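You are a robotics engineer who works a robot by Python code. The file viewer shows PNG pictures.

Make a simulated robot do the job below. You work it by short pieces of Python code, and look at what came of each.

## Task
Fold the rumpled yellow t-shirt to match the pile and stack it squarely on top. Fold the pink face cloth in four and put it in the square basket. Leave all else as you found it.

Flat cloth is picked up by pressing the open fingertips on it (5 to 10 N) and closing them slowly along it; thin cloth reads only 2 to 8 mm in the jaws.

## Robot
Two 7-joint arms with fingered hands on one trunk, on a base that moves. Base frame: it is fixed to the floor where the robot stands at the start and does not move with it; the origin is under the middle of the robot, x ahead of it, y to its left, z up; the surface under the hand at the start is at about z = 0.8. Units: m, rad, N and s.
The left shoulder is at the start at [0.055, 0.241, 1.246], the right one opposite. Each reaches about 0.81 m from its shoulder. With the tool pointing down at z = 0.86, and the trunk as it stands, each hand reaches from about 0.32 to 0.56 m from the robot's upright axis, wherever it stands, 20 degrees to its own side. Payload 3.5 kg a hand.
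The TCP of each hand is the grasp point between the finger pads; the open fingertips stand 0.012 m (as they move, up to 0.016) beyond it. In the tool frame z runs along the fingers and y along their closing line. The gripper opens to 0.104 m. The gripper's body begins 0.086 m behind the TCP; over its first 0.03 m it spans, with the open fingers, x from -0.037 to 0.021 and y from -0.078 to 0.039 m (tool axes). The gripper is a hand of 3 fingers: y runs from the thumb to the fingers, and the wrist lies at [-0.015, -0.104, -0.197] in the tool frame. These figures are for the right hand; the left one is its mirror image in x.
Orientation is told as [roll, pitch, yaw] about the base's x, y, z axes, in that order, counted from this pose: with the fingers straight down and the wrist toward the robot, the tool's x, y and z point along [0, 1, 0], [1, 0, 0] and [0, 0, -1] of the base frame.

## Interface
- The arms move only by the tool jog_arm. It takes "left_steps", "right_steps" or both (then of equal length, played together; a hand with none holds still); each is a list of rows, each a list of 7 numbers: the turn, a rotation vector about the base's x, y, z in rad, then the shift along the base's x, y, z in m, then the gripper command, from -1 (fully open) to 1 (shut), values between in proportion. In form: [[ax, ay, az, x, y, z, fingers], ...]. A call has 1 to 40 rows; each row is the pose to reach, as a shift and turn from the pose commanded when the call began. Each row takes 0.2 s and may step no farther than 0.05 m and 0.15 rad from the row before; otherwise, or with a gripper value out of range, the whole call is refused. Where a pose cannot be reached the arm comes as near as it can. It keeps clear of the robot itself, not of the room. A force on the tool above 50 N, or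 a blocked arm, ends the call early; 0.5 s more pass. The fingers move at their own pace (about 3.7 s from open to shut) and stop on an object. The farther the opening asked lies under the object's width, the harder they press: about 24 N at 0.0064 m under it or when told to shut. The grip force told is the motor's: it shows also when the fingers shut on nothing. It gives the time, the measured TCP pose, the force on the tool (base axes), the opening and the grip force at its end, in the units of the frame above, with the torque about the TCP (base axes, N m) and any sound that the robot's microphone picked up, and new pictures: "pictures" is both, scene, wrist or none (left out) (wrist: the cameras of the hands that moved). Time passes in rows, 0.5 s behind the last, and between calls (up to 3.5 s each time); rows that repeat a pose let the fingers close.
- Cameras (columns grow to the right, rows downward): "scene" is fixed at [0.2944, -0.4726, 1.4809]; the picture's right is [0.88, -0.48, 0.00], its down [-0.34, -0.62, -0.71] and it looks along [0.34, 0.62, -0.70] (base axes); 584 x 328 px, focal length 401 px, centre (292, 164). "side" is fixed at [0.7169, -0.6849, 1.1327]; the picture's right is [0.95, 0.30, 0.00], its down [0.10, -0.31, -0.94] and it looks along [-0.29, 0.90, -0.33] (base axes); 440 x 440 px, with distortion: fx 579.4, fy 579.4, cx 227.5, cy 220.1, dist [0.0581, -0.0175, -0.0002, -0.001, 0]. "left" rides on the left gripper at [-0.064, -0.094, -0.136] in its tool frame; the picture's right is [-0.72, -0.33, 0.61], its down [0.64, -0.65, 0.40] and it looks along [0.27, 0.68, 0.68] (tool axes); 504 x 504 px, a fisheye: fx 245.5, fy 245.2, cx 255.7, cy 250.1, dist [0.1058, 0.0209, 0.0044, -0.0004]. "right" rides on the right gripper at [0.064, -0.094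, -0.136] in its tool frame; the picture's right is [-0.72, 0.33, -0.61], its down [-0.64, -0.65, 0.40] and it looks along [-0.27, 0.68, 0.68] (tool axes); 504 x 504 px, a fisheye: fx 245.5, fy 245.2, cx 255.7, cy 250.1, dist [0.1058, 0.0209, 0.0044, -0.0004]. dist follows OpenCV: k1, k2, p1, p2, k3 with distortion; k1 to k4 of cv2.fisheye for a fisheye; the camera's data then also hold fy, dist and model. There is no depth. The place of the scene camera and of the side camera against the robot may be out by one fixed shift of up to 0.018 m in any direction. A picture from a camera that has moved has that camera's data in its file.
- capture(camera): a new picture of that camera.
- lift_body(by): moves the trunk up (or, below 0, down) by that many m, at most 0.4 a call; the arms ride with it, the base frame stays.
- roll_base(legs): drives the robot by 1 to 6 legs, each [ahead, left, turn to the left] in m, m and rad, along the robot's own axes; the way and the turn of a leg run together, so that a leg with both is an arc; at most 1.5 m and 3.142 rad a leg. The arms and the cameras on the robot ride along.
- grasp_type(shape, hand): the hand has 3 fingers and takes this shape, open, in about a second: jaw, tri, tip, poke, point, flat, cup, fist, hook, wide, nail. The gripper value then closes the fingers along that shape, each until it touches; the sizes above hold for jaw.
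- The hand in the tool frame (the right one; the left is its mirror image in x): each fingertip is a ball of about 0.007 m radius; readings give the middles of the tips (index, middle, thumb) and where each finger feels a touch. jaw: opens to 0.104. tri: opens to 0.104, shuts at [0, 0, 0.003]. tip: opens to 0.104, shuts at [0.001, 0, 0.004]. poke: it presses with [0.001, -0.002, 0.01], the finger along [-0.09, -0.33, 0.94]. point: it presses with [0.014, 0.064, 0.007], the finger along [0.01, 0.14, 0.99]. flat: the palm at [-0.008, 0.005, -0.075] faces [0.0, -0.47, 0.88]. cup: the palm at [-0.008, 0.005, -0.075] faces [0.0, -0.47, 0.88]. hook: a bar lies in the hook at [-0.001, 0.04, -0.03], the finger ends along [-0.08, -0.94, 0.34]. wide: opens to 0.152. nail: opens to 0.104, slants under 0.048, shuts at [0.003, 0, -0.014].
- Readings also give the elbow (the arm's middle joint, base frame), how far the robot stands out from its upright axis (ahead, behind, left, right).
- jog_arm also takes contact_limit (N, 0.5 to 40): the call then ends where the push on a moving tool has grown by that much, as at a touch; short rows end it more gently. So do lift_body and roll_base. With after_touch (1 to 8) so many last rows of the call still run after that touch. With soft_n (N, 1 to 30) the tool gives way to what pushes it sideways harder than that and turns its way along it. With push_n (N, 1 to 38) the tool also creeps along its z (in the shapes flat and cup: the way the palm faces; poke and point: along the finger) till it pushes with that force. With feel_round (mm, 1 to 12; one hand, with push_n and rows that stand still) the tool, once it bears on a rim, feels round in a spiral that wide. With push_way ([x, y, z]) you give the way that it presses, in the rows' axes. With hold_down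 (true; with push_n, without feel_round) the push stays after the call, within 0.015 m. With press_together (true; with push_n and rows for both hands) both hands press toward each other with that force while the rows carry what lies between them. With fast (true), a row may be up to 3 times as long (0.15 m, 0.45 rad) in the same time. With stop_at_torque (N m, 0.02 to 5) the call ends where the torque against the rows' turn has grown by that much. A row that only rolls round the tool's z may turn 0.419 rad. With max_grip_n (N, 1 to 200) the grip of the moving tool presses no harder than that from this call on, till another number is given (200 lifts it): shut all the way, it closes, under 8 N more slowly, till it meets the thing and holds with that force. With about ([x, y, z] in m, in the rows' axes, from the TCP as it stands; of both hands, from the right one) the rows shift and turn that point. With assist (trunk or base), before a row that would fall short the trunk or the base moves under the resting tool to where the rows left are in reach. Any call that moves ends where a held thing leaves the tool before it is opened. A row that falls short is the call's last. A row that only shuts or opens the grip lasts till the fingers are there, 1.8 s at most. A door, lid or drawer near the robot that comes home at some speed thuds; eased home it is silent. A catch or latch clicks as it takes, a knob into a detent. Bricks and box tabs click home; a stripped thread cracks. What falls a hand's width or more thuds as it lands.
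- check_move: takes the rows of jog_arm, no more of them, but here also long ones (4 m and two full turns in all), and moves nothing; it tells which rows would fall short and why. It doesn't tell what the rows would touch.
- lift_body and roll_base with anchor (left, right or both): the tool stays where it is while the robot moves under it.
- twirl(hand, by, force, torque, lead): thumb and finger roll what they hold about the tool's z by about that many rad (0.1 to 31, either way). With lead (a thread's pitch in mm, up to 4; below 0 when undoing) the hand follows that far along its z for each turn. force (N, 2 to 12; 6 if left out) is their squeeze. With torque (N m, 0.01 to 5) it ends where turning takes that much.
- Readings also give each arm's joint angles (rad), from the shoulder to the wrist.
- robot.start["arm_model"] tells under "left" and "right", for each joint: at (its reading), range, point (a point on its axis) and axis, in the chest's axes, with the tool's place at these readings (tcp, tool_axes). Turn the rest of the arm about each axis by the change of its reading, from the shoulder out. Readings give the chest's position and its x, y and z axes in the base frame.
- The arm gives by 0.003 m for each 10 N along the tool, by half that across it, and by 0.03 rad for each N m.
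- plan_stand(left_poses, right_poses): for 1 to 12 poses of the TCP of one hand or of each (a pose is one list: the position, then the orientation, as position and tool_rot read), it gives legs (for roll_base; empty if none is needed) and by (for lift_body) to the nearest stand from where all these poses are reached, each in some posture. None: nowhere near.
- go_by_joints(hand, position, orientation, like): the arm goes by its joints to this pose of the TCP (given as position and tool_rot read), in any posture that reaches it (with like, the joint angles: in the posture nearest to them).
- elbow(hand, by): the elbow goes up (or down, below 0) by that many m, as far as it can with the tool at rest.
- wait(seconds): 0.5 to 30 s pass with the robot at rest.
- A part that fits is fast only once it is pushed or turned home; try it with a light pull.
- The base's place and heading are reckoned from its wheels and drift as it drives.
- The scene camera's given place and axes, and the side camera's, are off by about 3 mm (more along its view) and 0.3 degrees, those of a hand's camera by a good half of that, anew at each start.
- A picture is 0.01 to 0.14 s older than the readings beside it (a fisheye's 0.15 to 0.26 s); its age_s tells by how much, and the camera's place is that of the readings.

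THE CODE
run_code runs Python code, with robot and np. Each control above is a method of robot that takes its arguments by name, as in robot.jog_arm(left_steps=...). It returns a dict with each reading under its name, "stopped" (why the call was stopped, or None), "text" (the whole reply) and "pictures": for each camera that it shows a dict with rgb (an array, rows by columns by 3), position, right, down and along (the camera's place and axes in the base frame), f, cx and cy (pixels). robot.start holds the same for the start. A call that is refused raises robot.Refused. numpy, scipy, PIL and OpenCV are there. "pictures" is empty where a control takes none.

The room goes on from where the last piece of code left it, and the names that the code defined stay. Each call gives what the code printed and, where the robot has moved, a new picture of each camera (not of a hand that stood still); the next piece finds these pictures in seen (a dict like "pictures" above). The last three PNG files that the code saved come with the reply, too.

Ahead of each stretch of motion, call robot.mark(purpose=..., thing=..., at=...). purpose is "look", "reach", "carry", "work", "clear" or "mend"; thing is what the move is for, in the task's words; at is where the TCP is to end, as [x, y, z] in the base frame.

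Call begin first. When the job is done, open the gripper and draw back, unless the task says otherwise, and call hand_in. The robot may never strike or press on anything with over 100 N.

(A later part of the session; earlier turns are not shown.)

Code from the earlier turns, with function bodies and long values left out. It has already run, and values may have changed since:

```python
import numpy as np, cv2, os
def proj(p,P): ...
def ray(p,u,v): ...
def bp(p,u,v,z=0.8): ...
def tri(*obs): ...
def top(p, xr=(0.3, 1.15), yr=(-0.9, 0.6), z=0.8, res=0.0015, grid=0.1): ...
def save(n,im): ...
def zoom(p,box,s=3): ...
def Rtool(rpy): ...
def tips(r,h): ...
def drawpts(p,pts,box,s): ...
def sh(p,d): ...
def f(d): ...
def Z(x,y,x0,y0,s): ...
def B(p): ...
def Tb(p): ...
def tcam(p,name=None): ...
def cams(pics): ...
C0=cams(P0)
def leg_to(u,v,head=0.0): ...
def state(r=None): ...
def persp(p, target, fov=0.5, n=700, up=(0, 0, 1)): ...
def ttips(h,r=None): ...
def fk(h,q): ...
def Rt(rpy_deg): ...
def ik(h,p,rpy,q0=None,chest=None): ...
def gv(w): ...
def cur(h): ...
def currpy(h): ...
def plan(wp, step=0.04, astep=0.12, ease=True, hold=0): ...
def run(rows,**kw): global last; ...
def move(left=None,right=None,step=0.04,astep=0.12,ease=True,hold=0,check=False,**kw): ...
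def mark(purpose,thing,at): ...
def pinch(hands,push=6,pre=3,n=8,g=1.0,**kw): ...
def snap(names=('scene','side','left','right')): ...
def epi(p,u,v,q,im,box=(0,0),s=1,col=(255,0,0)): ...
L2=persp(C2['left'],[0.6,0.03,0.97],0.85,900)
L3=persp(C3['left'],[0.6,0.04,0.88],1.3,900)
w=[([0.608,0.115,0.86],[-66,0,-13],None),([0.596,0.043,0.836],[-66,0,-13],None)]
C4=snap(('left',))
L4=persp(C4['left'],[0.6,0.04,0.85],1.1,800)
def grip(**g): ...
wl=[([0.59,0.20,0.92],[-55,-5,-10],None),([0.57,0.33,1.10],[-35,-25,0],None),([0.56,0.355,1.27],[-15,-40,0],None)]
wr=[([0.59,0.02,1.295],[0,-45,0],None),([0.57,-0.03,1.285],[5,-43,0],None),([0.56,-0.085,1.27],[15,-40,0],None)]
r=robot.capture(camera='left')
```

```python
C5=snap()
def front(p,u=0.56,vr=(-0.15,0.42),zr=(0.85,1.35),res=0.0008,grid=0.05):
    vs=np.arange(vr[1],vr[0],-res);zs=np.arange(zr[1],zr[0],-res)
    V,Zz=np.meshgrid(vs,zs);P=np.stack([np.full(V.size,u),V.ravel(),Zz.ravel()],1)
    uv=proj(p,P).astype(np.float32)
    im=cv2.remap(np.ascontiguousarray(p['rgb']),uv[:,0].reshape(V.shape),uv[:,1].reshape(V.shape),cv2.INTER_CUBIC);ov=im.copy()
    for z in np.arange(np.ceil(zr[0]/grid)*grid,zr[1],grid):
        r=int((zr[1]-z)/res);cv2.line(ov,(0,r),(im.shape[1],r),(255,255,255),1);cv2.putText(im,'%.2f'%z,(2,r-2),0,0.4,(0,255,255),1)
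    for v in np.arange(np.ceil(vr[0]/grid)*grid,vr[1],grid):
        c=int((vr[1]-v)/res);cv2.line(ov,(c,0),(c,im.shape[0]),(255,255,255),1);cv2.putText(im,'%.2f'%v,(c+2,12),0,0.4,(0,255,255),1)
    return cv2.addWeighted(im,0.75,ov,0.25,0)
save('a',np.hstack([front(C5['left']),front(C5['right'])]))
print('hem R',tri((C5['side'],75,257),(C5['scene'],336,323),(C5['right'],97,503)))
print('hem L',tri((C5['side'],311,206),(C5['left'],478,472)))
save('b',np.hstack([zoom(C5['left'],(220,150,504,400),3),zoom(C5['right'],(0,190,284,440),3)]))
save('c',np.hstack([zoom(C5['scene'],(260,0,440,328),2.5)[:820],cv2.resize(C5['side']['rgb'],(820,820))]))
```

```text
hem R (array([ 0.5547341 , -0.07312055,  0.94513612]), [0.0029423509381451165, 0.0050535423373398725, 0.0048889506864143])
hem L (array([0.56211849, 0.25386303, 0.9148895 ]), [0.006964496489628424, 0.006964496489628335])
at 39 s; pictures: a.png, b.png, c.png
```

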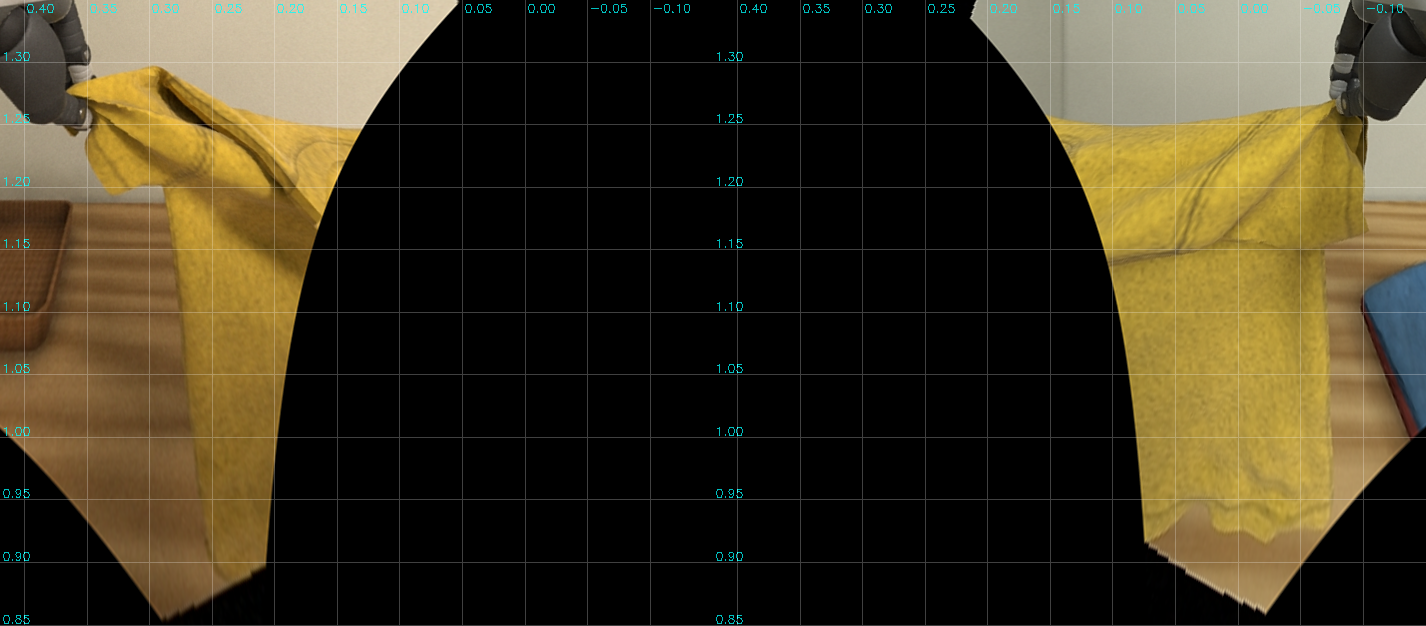

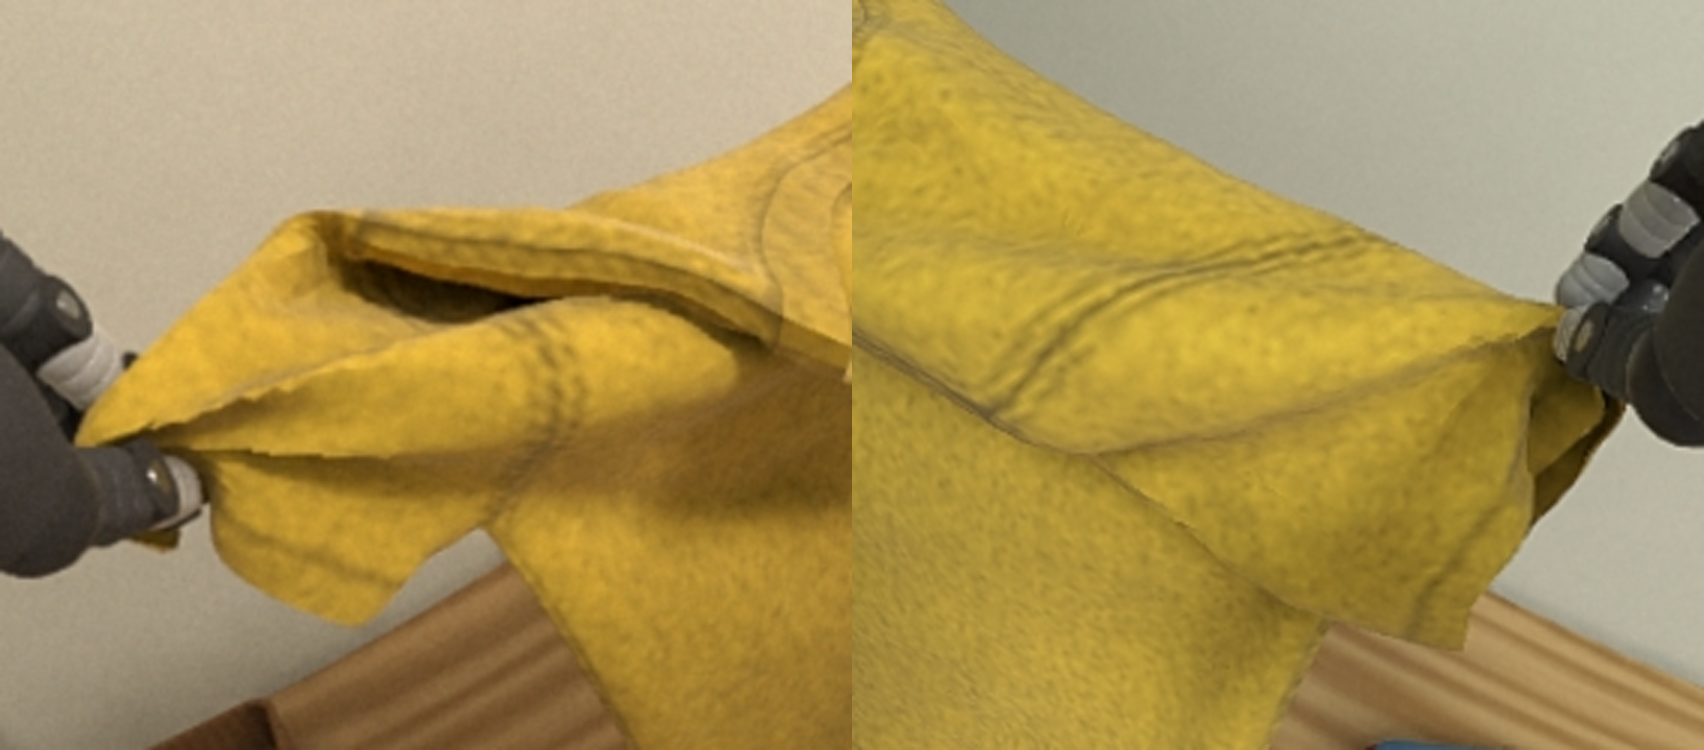

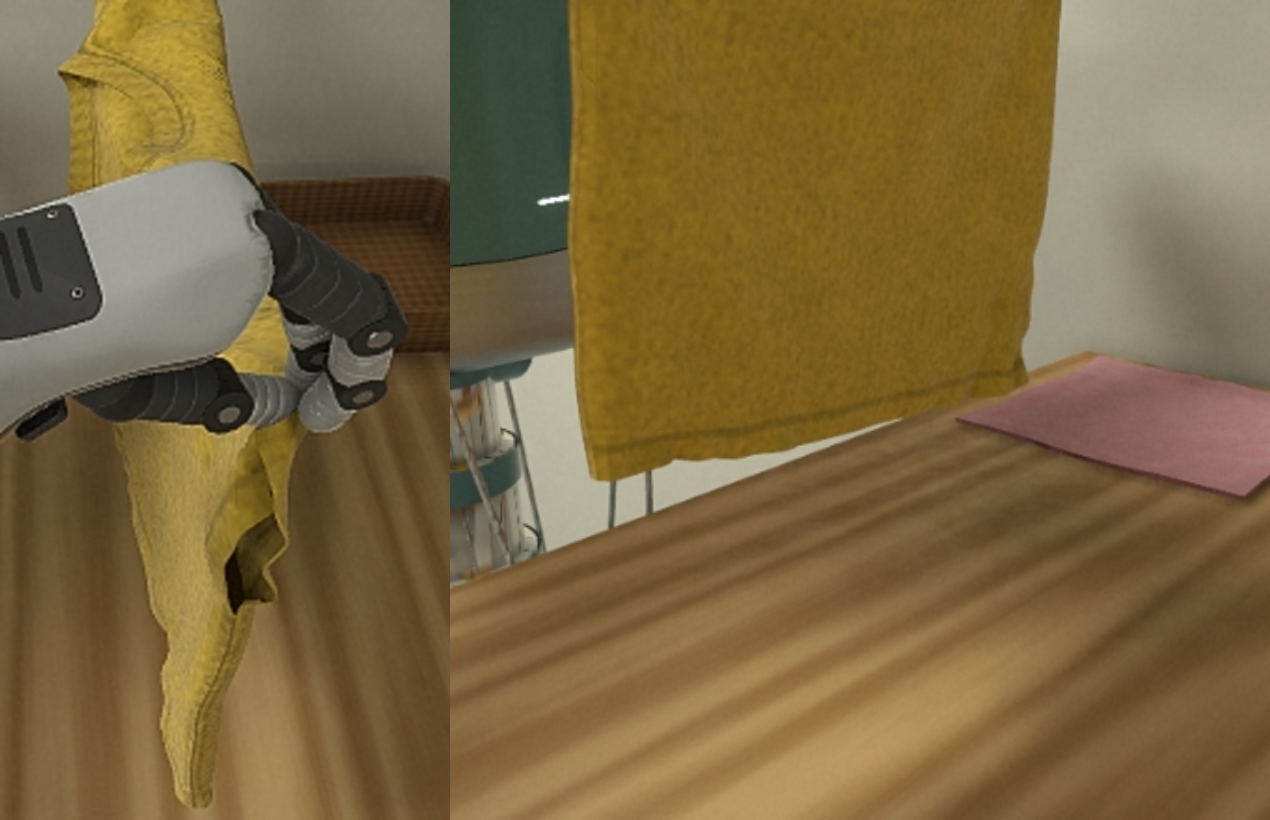

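```python
save('a',np.hstack([top(C0['scene'],(0.62,1.1),(0.35,0.8),z,0.0008,0.05) for z in(0.8,0.86)]))
Kb=[persp(c,[0.86,0.58,0.83],f,520) for c,f in((C0['scene'],0.36),(C0['right'],0.55),(C5['left'],0.75))]
save('b',np.hstack([k['rgb'] for k in Kb]))
for rpy in([15,-40,0],[0,-10,0],[20,-20,20],[30,-10,10],[0,-20,45],[40,0,0]):
    print(rpy,ik('right',[0.42,-0.04,1.13],rpy)[:3],ik('left',[0.42,0.40,1.14],[-rpy[0],rpy[1],-rpy[2]])[:3])
```

```text
[15, -40, 0] (array([ 2.22, -0.  , -2.16,  2.51,  0.79, -2.01,  2.75]), 0.1037, array([ 0.382, -0.125,  1.389])) (array([ 0.06,  0.33,  0.9 ,  2.51,  1.33, -1.45, -0.05]), 0.0425, array([0.125, 0.451, 0.968]))
[0, -10, 0] (array([ 1.67,  0.61, -1.21,  2.51,  1.11, -2.01,  1.69]), 0.0231, array([ 0.379, -0.302,  1.255])) (array([ 0.88,  1.65, -0.4 ,  2.51,  1.35, -1.26,  0.95]), 0.0239, array([0.126, 0.632, 1.274]))
[20, -20, 20] (array([ 0.63,  0.65, -0.13,  2.51,  1.14, -1.58,  0.7 ]), 0.0355, array([ 0.264, -0.331,  1.052])) (array([ 0.26,  0.64,  0.72,  2.37,  1.51, -1.74,  0.19]), 0.0, array([0.176, 0.526, 1.022]))
[30, -10, 10] (array([ 0.66,  0.6 , -0.12,  2.51,  1.14, -1.72,  0.97]), 0.026, array([ 0.275, -0.318,  1.049])) (array([ 1.27,  1.93, -1.12,  2.33,  2.09, -0.63,  0.19]), 0.0001, array([0.045, 0.622, 1.289]))
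[0, -20, 45] (array([ 0.74,  0.72, -0.23,  2.51,  1.22, -1.54,  0.36]), 0.0233, array([ 0.278, -0.344,  1.078])) (array([ 0.34,  0.7 ,  0.63,  2.33,  1.59, -1.78, -0.19]), 0.0001, array([0.191, 0.539, 1.038]))
[40, 0, 0] (array([ 0.63,  0.53, -0.06,  2.51,  1.13, -1.81,  1.2 ]), 0.0219, array([ 0.273, -0.302,  1.035])) (array([ 0.29,  0.71,  0.66,  2.3 ,  1.51, -1.82,  0.73]), 0.0, array([0.18 , 0.541, 1.036]))
at 39 s; pictures: a.png, b.png
```

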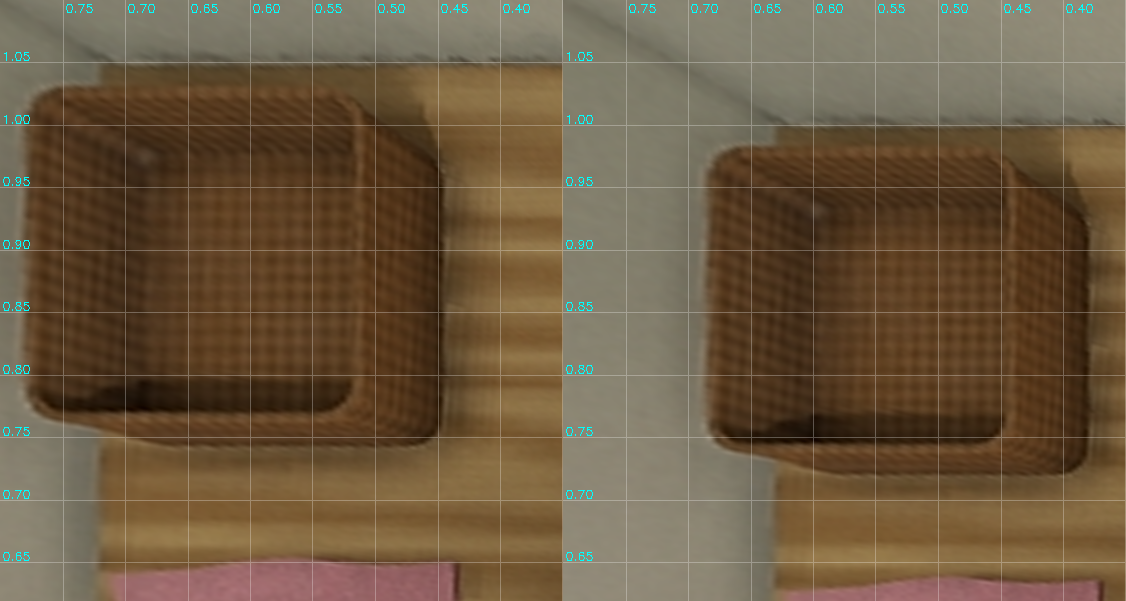

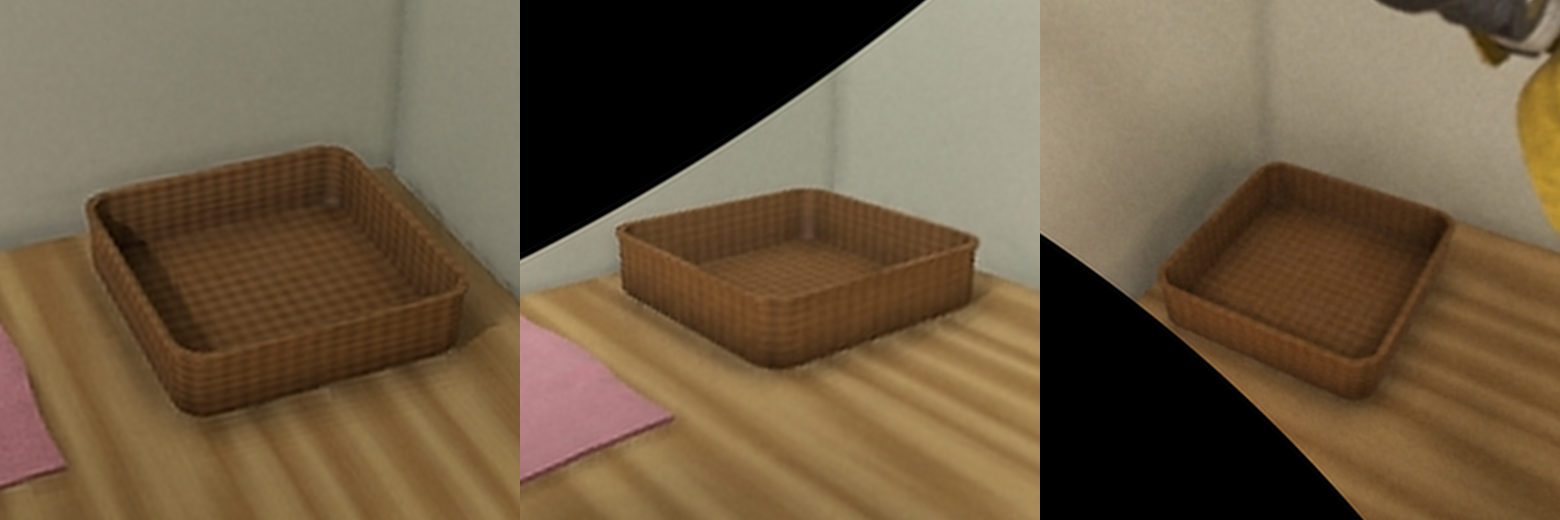

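```python
wl=[([0.485,0.385,1.17],[-25,-22,-12],None),([0.53,0.385,1.08],[-20,-18,-10],None),([0.63,0.385,0.98],[-12,-12,-5],None),([0.735,0.385,0.885],[-5,-12,0],None)]
wr=[([0.485,-0.055,1.14],[25,-22,12],None),([0.53,-0.055,1.05],[20,-18,10],None),([0.63,-0.055,0.95],[12,-12,5],None),([0.735,-0.055,0.86],[5,-12,0],None)]
move(left=wl,right=wr,step=0.025,check=True)
```

```text
24 rows; every row is in reach
left fingertips at the last pose, as now bent (base frame): [[0.829, 0.038, 0.882], [0.832, 0.055, 0.879], [0.82, 0.049, 0.879]]
right fingertips at the last pose, as now bent (base frame): [[0.656, -0.354, 0.859], [0.65, -0.368, 0.858], [0.643, -0.355, 0.859]]
at 43 s; pictures: scene, side
```

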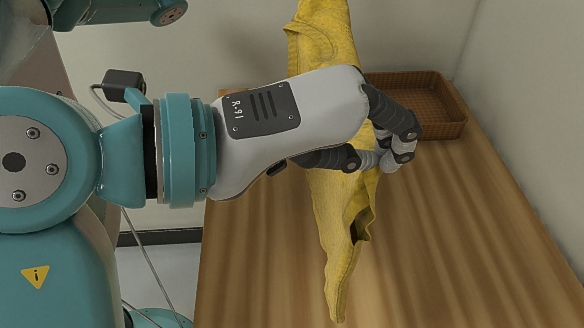

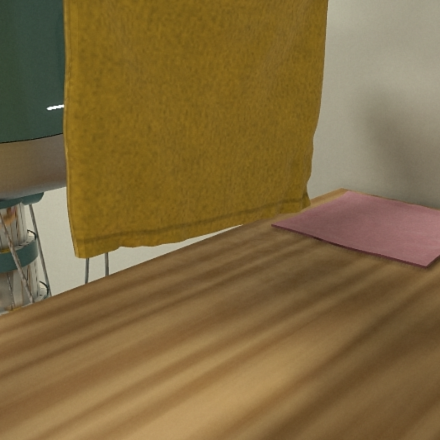

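```python
wl=[([0.48,0.385,1.172],[-25,-22,-12],None),([0.535,0.385,1.11],[-20,-18,-10],None),([0.635,0.385,1.0],[-12,-12,-5],None),([0.735,0.385,0.885],[-5,-12,0],None)]
wr=[([0.48,-0.055,1.142],[25,-22,12],None),([0.535,-0.055,1.08],[20,-18,10],None),([0.635,-0.055,0.97],[12,-12,5],None),([0.735,-0.055,0.86],[5,-12,0],None)]
mark('work','yellow t-shirt',wr[-1][0])
move(left=wl,right=wr,step=0.025);state()
def tops(C,names,xr=(0.3,0.95),yr=(-0.2,0.48),z=0.803,res=0.001,grid=0.05): return np.hstack([top(C[n],xr,yr,z,res,grid) for n in names])
C6=snap();save('a',tops(C6,('scene','side')));save('b',tops(C6,('left','right')))
```

```text
>> right hand out of reach, approached as far as the arm can: row 4 (row 4: joint 4 at its end (1 is at the shoulder); short by 0.014 m and 0.035 rad)
left uvz [0.5011 0.3732 1.2315] rpy [-21.9 -30.3  -7.4] F [-0.5  1.4 -0.7] w 0.0 g 24.1 elb [0.198 0.59  1.112] q [0.469, 1.004, 0.342, 2.344, 1.3, -1.288, 0.593]
right uvz [ 0.51   -0.0696  1.2236] rpy [ 20.8 -31.7   6.7] F [-0.7  1.1  0. ] w 0.004 g 23.9 elb [ 0.307 -0.325  1.087] q [0.859, 0.632, -0.18, 2.512, 0.799, -1.607, 0.857]
base [0.0608 0.0891] 0.03 chest [0.097 0.09  1.247] t 45.3 stopped None
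at 47 s; pictures: scene, right, left, side, a.png, b.png
```

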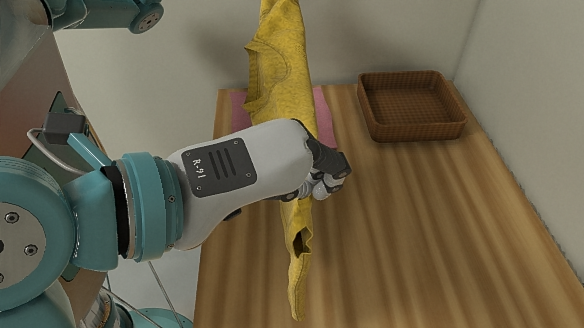

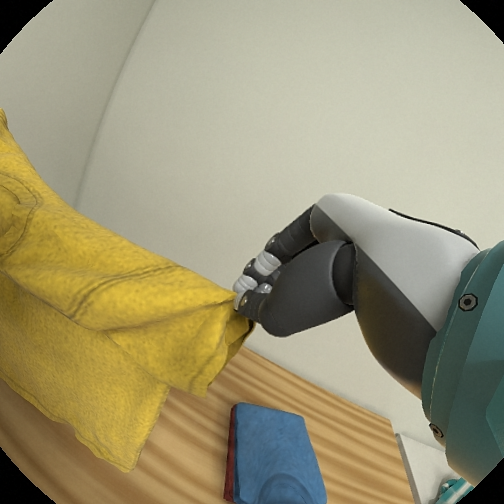

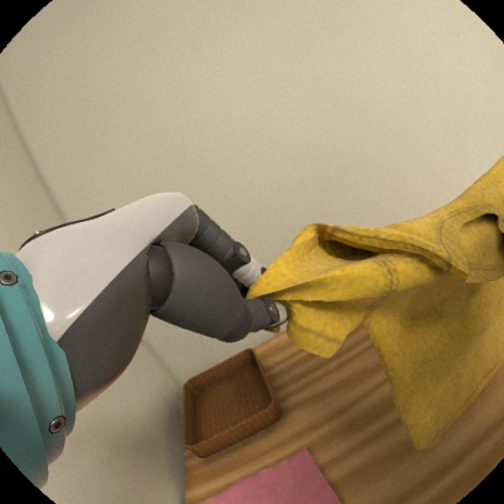

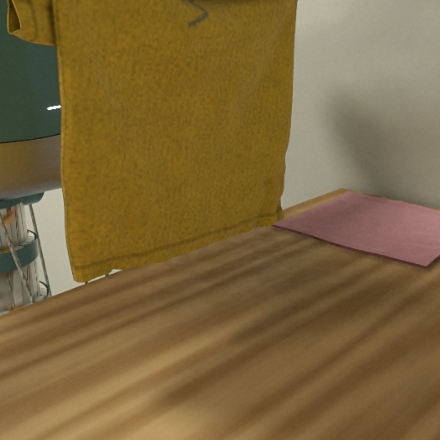

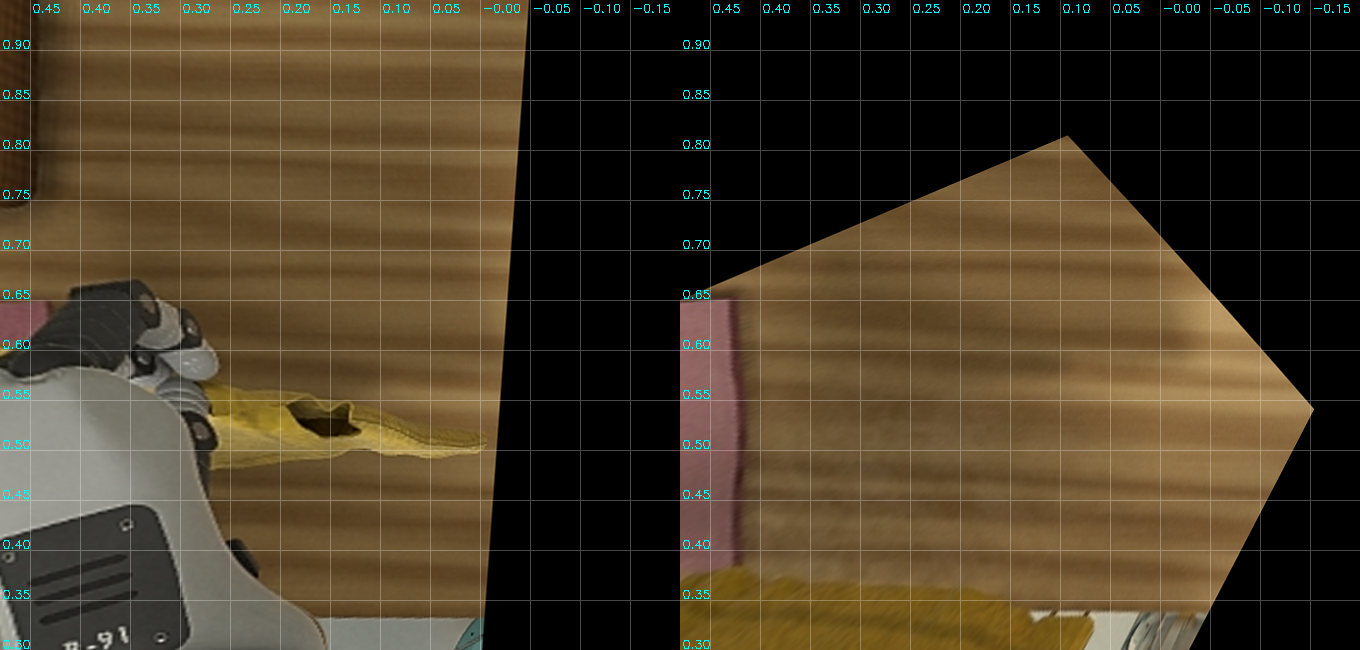

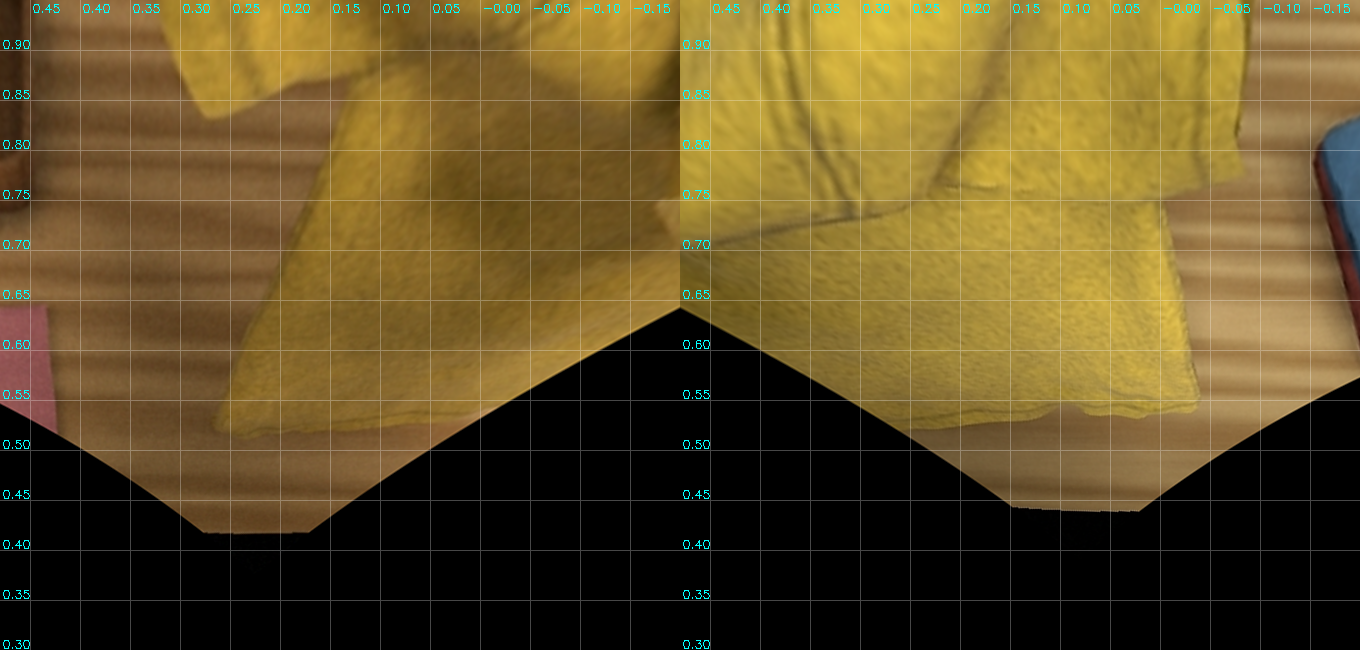

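```python
def go(left=None,right=None,step=0.04,astep=0.12,ease=True,hold=0,**kw):
    wp={h:w for h,w in(('left',left),('right',right)) if w}
    rows=plan(wp,step,astep,ease,hold)
    t=robot.check_move(**rows)['text']
    if 'every row is in reach' not in t:
        print('NOT RUN:',t);return False
    run(rows,**kw);return True
wl=[([0.495,0.385,1.172],[-25,-20,-12],None),([0.545,0.385,1.11],[-20,-18,-10],None),([0.64,0.385,1.0],[-12,-12,-5],None),([0.735,0.385,0.89],[-5,-12,0],None)]
wr=[([0.495,-0.055,1.142],[25,-20,12],None),([0.545,-0.055,1.08],[20,-18,10],None),([0.64,-0.055,0.97],[12,-12,5],None),([0.735,-0.055,0.865],[5,-12,0],None)]
if go(left=wl,right=wr,step=0.025):
    state();C6=snap();save('a',tops(C6,('scene','side')));save('b',tops(C6,('left','right')))
```

```text
left uvz [0.7354 0.3851 0.8892] rpy [ -4.8 -11.9  -0.3] F [-0.2  0.  -0.3] w 0.0 g 23.8 elb [0.315 0.449 1.05 ] q [0.794, 0.443, -0.436, 1.14, 0.532, -0.831, 0.211]
right uvz [ 0.735  -0.0547  0.8654] rpy [  4.8 -11.8  -0. ] F [-0.7  1.  -0.2] w 0.0034 g 24.1 elb [ 0.333 -0.19   1.038] q [0.824, 0.187, -0.611, 1.098, 0.178, -0.853, 0.567]
base [0.0608 0.0891] 0.03 chest [0.097 0.09  1.248] t 56.2 stopped None
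at 58 s; pictures: scene, right, left, side, a.png, b.png
```

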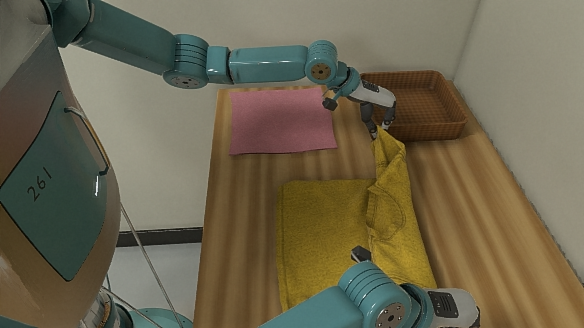

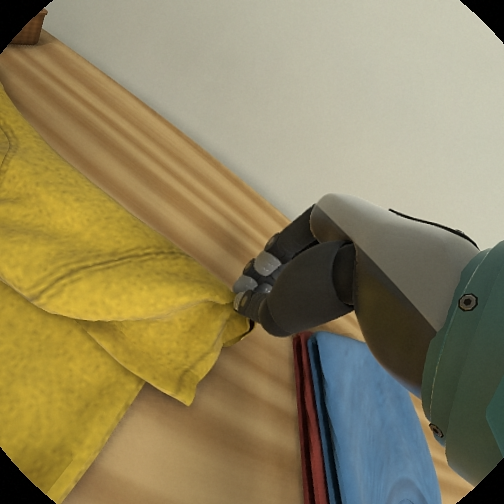

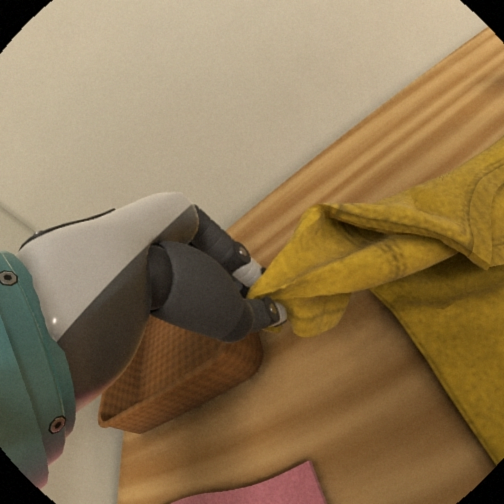

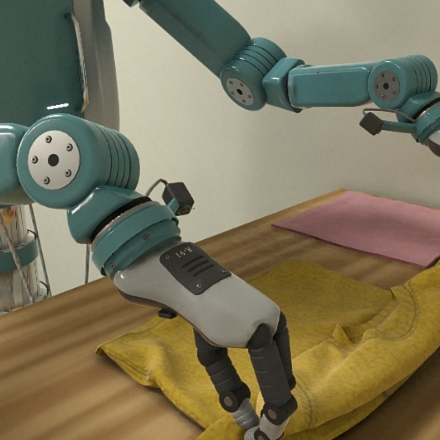

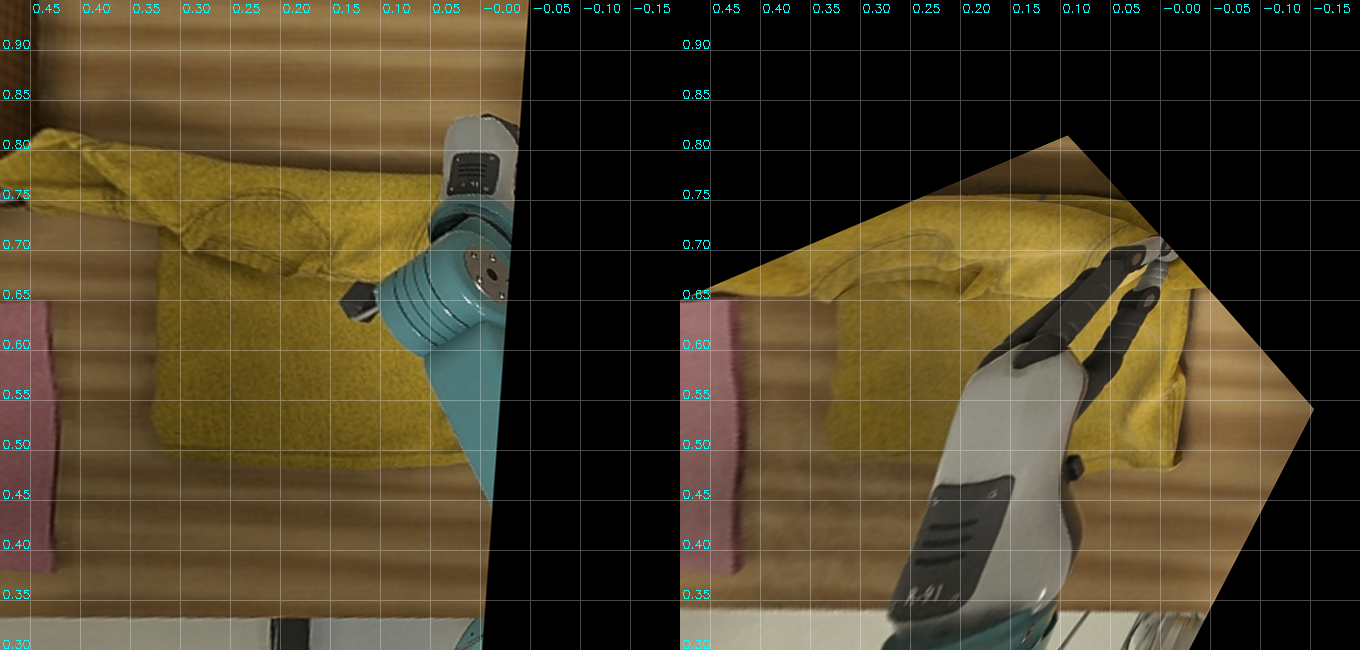

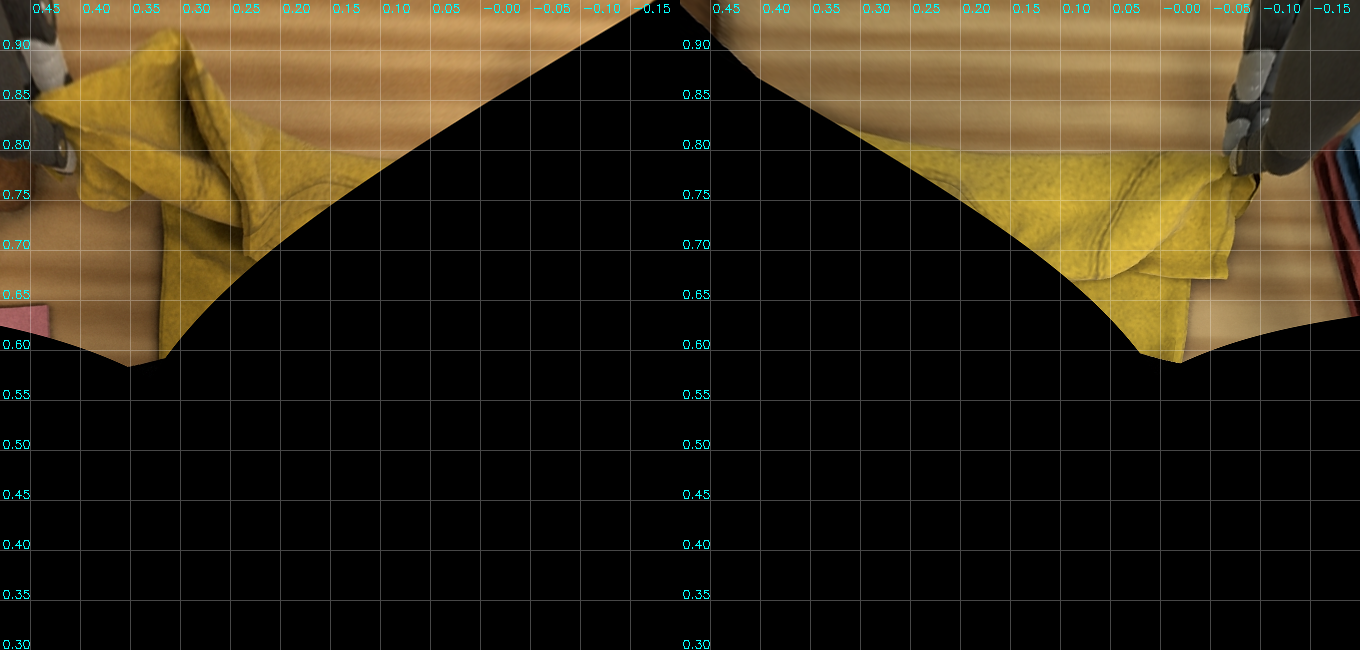

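```python
g4=gv(0.036)
mark('clear','yellow t-shirt',[0.735,-0.055,0.84])
ok=go(left=[([0.735,0.385,0.855],[-5,-15,0],None)],right=[([0.735,-0.055,0.835],[5,-15,0],None)],step=0.02)
print(ok)
if ok:
    grip(left=g4,right=g4)
    wl=[([0.71,0.385,0.91],[-5,-10,0],None),([0.56,0.32,0.90],[0,0,0],None),([0.512,0.298,0.85],[0,0,0],None)]
    wr=[([0.71,-0.055,0.90],[5,-10,0],None),([0.56,-0.015,0.90],[0,0,0],None),([0.508,0.003,0.85],[0,0,0],None)]
    mark('reach','yellow t-shirt hem corners',[0.508,0.003,0.815])
    go(left=wl,right=wr,step=0.035);state()
    C7=snap();save('a',tops(C7,('scene','side')));save('b',tops(C7,('left','right')))
```

```text
True
left uvz [0.5124 0.2981 0.8503] rpy [ 0.  -0.2  0.2] F [ 0.1 -0.   0.2] w 0.0347 g 0.0 elb [0.189 0.478 0.991] q [0.279, 0.56, -0.531, 2.044, 0.185, -1.356, 0.696]
right uvz [0.5088 0.0026 0.85  ] rpy [-0.  -0.4 -0.1] F [ 0.  -0.1  0. ] w 0.0344 g 0.0 elb [ 0.228 -0.218  0.972] q [0.415, 0.291, -0.792, 1.943, -0.042, -1.506, 0.836]
base [0.0608 0.0891] 0.03 chest [0.097 0.09  1.247] t 64.5 stopped None
at 64 s; pictures: scene, right, left, side, a.png, b.png
```

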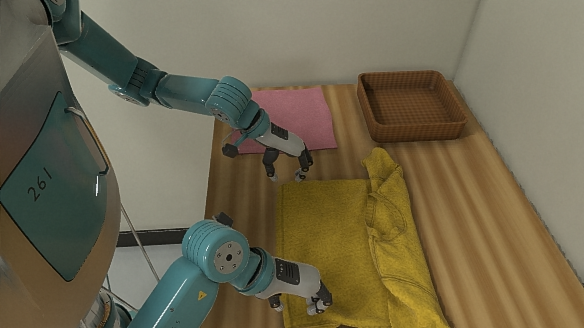

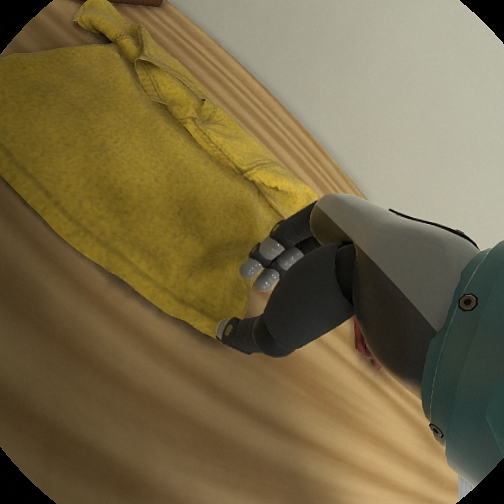

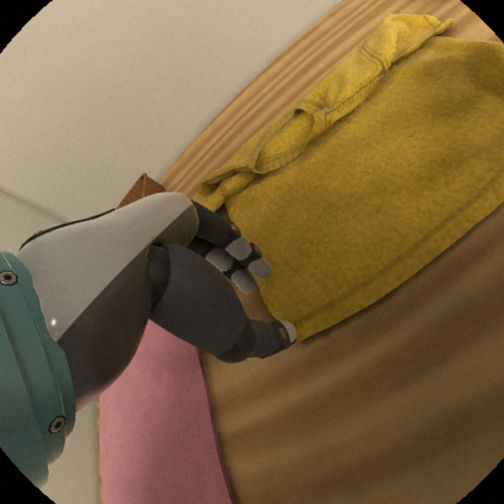

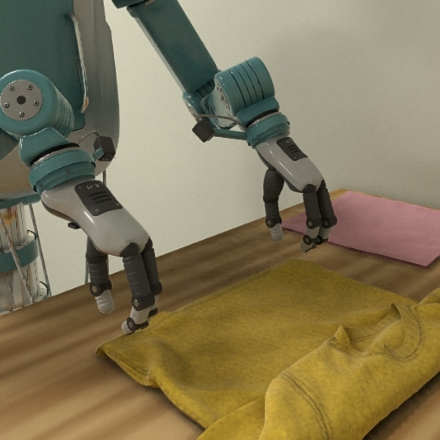

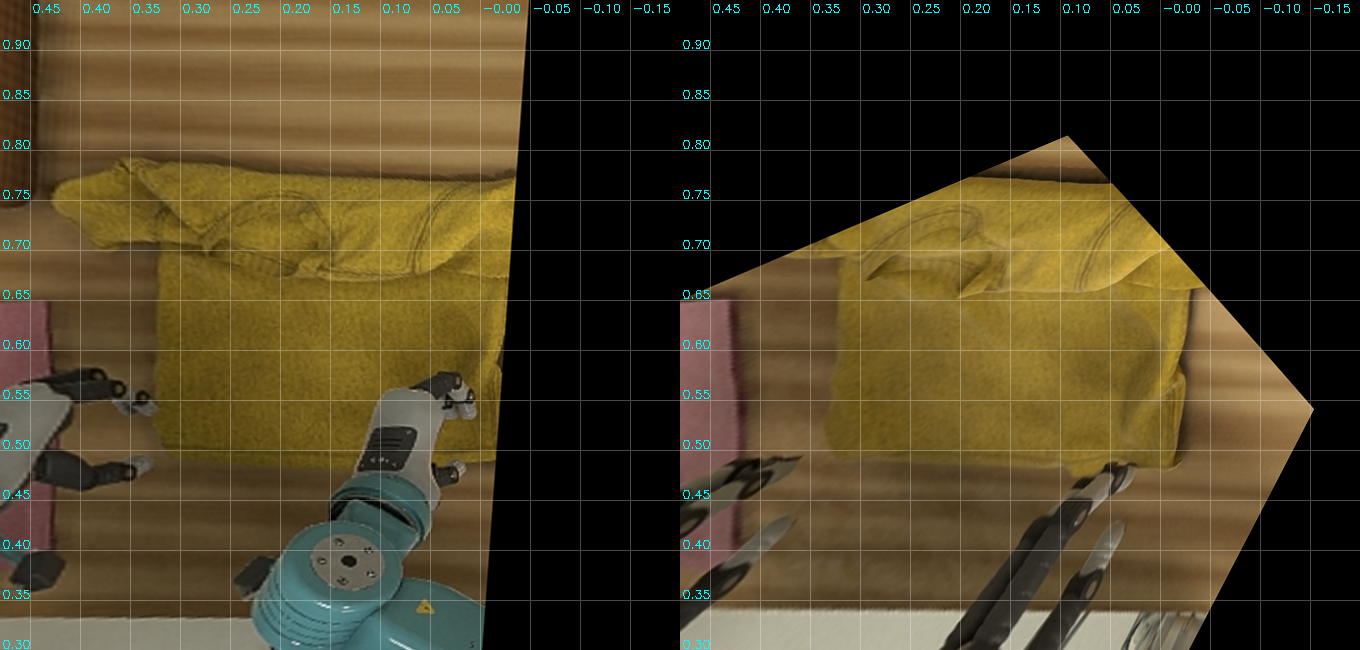

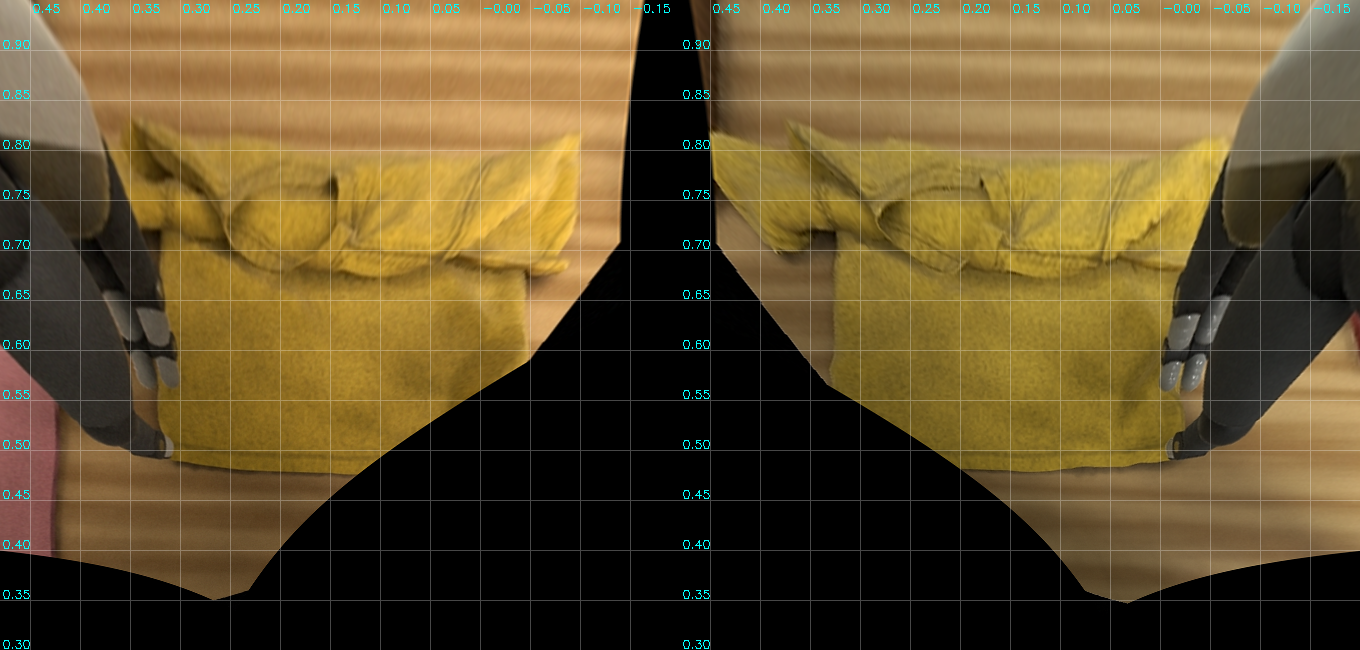

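```python
go(left=[([0.515,0.297,0.816],[0,0,0],None)],right=[([0.512,0.004,0.816],[0,0,0],None)],step=0.012)
pinch(['left','right'],pre=4,n=7);state();print(ttips('left'),ttips('right'))
```

```text
left uvz [0.5153 0.2965 0.8122] rpy [-0.1 -0.1 -0.2] F [ 0.2 -1.3  6.1] w 0.009 g 24.7 elb [0.182 0.472 0.985] q [0.25, 0.534, -0.555, 1.93, 0.143, -1.229, 0.691]
right uvz [0.5133 0.0029 0.8117] rpy [-0.1 -0.1 -0.2] F [-0.1 -1.8  8.2] w 0.0053 g 24.2 elb [ 0.221 -0.214  0.968] q [0.387, 0.281, -0.805, 1.822, -0.075, -1.381, 0.853]
base [0.0608 0.0891] 0.03 chest [0.096 0.09  1.247] t 69.9 stopped None
[[0.52684331 0.29271973 0.80963061]
 [0.52619097 0.30692259 0.80990081]
 [0.51095168 0.29637768 0.8115916 ]] [[ 0.52143992  0.011492    0.80799901]
 [ 0.5194708  -0.00819919  0.80913461]
 [ 0.50861377  0.00534071  0.8105858 ]]
at 70 s; pictures: scene, right, left, side
```

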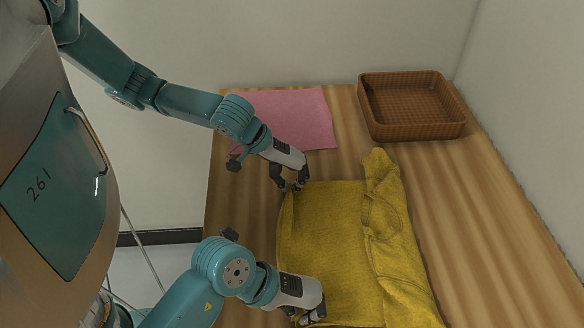

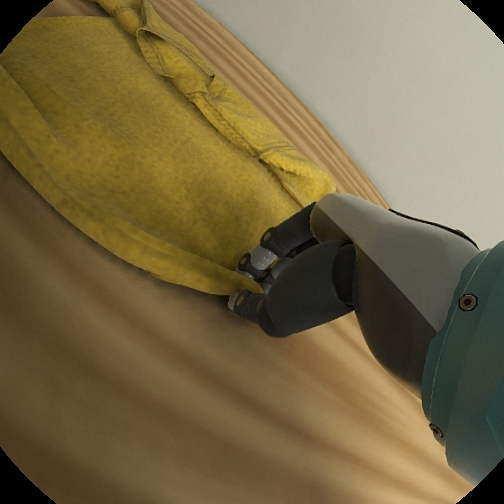

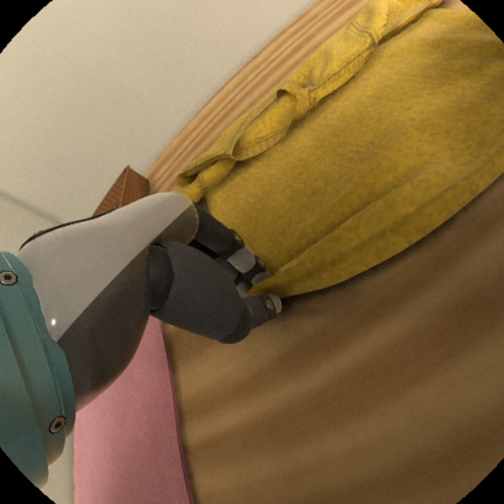

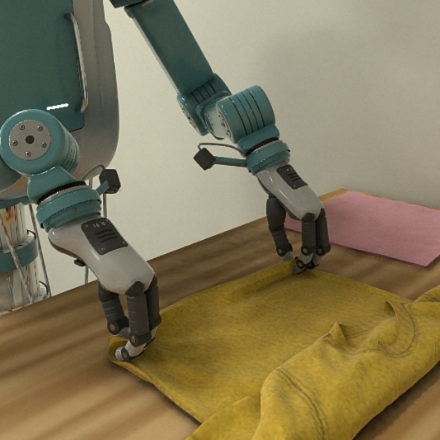

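```python
def pair(u,vc,z,half,rpy=(0,0,0),du=0,dz=0):
    r,p,y=rpy
    return ([u+du,vc+half,z+dz],[-r,p,-y],None),([u-du,vc-half,z-dz],[r,p,y],None)
def pairs(*a):
    x=[pair(*i) for i in a];return dict(left=[i[0] for i in x],right=[i[1] for i in x])
mark('work','yellow t-shirt',[0.78,-0.007,1.31])
ok=go(**pairs((0.525,0.15,0.87,0.147,(0,0,0)),(0.63,0.147,1.04,0.147,(0,-15,0)),(0.74,0.143,1.19,0.147,(0,-30,0)),(0.78,0.14,1.31,0.147,(0,-40,0))),step=0.035)
state()
```

```text
left uvz [0.7798 0.2874 1.3069] rpy [  0.2 -39.7  -0. ] F [-1.   0.8 -1.6] w 0.0074 g 23.9 elb [0.407 0.397 1.189] q [1.386, 0.265, -0.459, 1.403, 0.225, -1.246, 0.408]
right uvz [ 0.778  -0.0058  1.3068] rpy [ -0.2 -39.6   0.3] F [-1.1 -0.3  0. ] w 0.0019 g 23.9 elb [ 0.418 -0.169  1.212] q [1.48, 0.119, -0.661, 1.309, 0.131, -1.274, 0.618]
base [0.0608 0.0891] 0.03 chest [0.097 0.09  1.247] t 74.1 stopped None
at 74 s; pictures: scene, right, left, side
```

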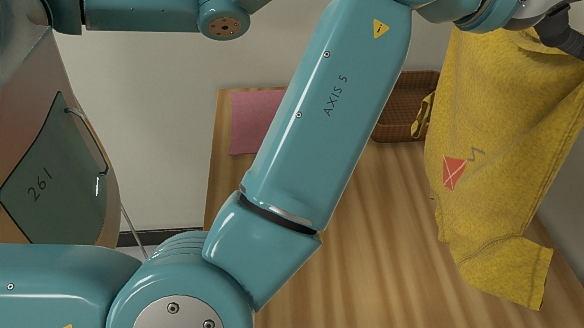

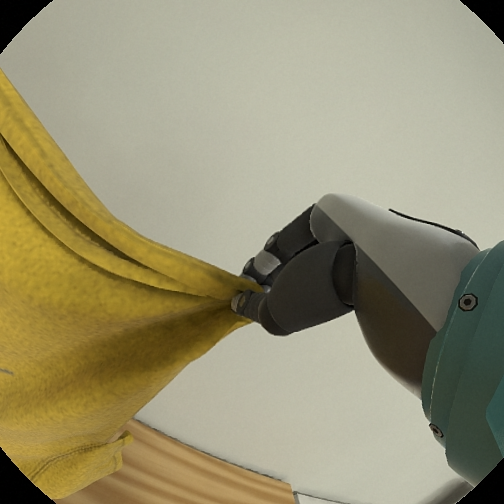

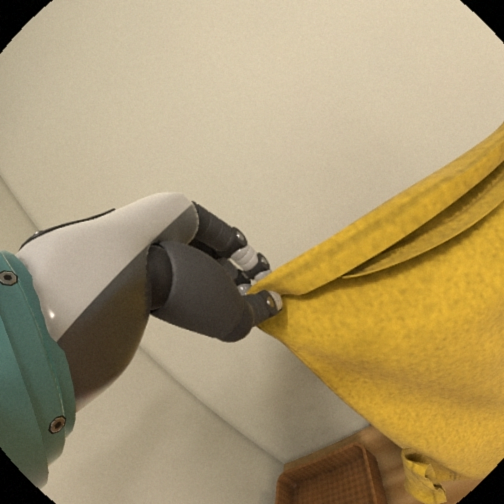

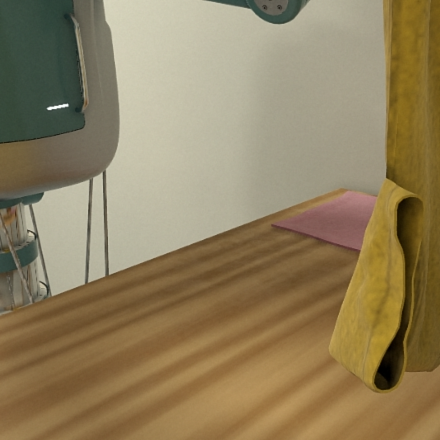

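```python
C8=snap()
save('a',np.hstack([front(C8[n],0.78,(-0.2,0.48),(0.8,1.35),0.001) for n in('scene','right')]))
save('b',np.hstack([zoom(C8['scene'],(390,20,584,328),3)[:880],zoom(C8['side'],(300,0,440,440),2),cv2.resize(persp(C8['left'],[0.78,0.3,0.98],0.6,880)['rgb'],(880,880))[:,140:740]]))
```

```text
at 78 s; pictures: a.png, b.png
```

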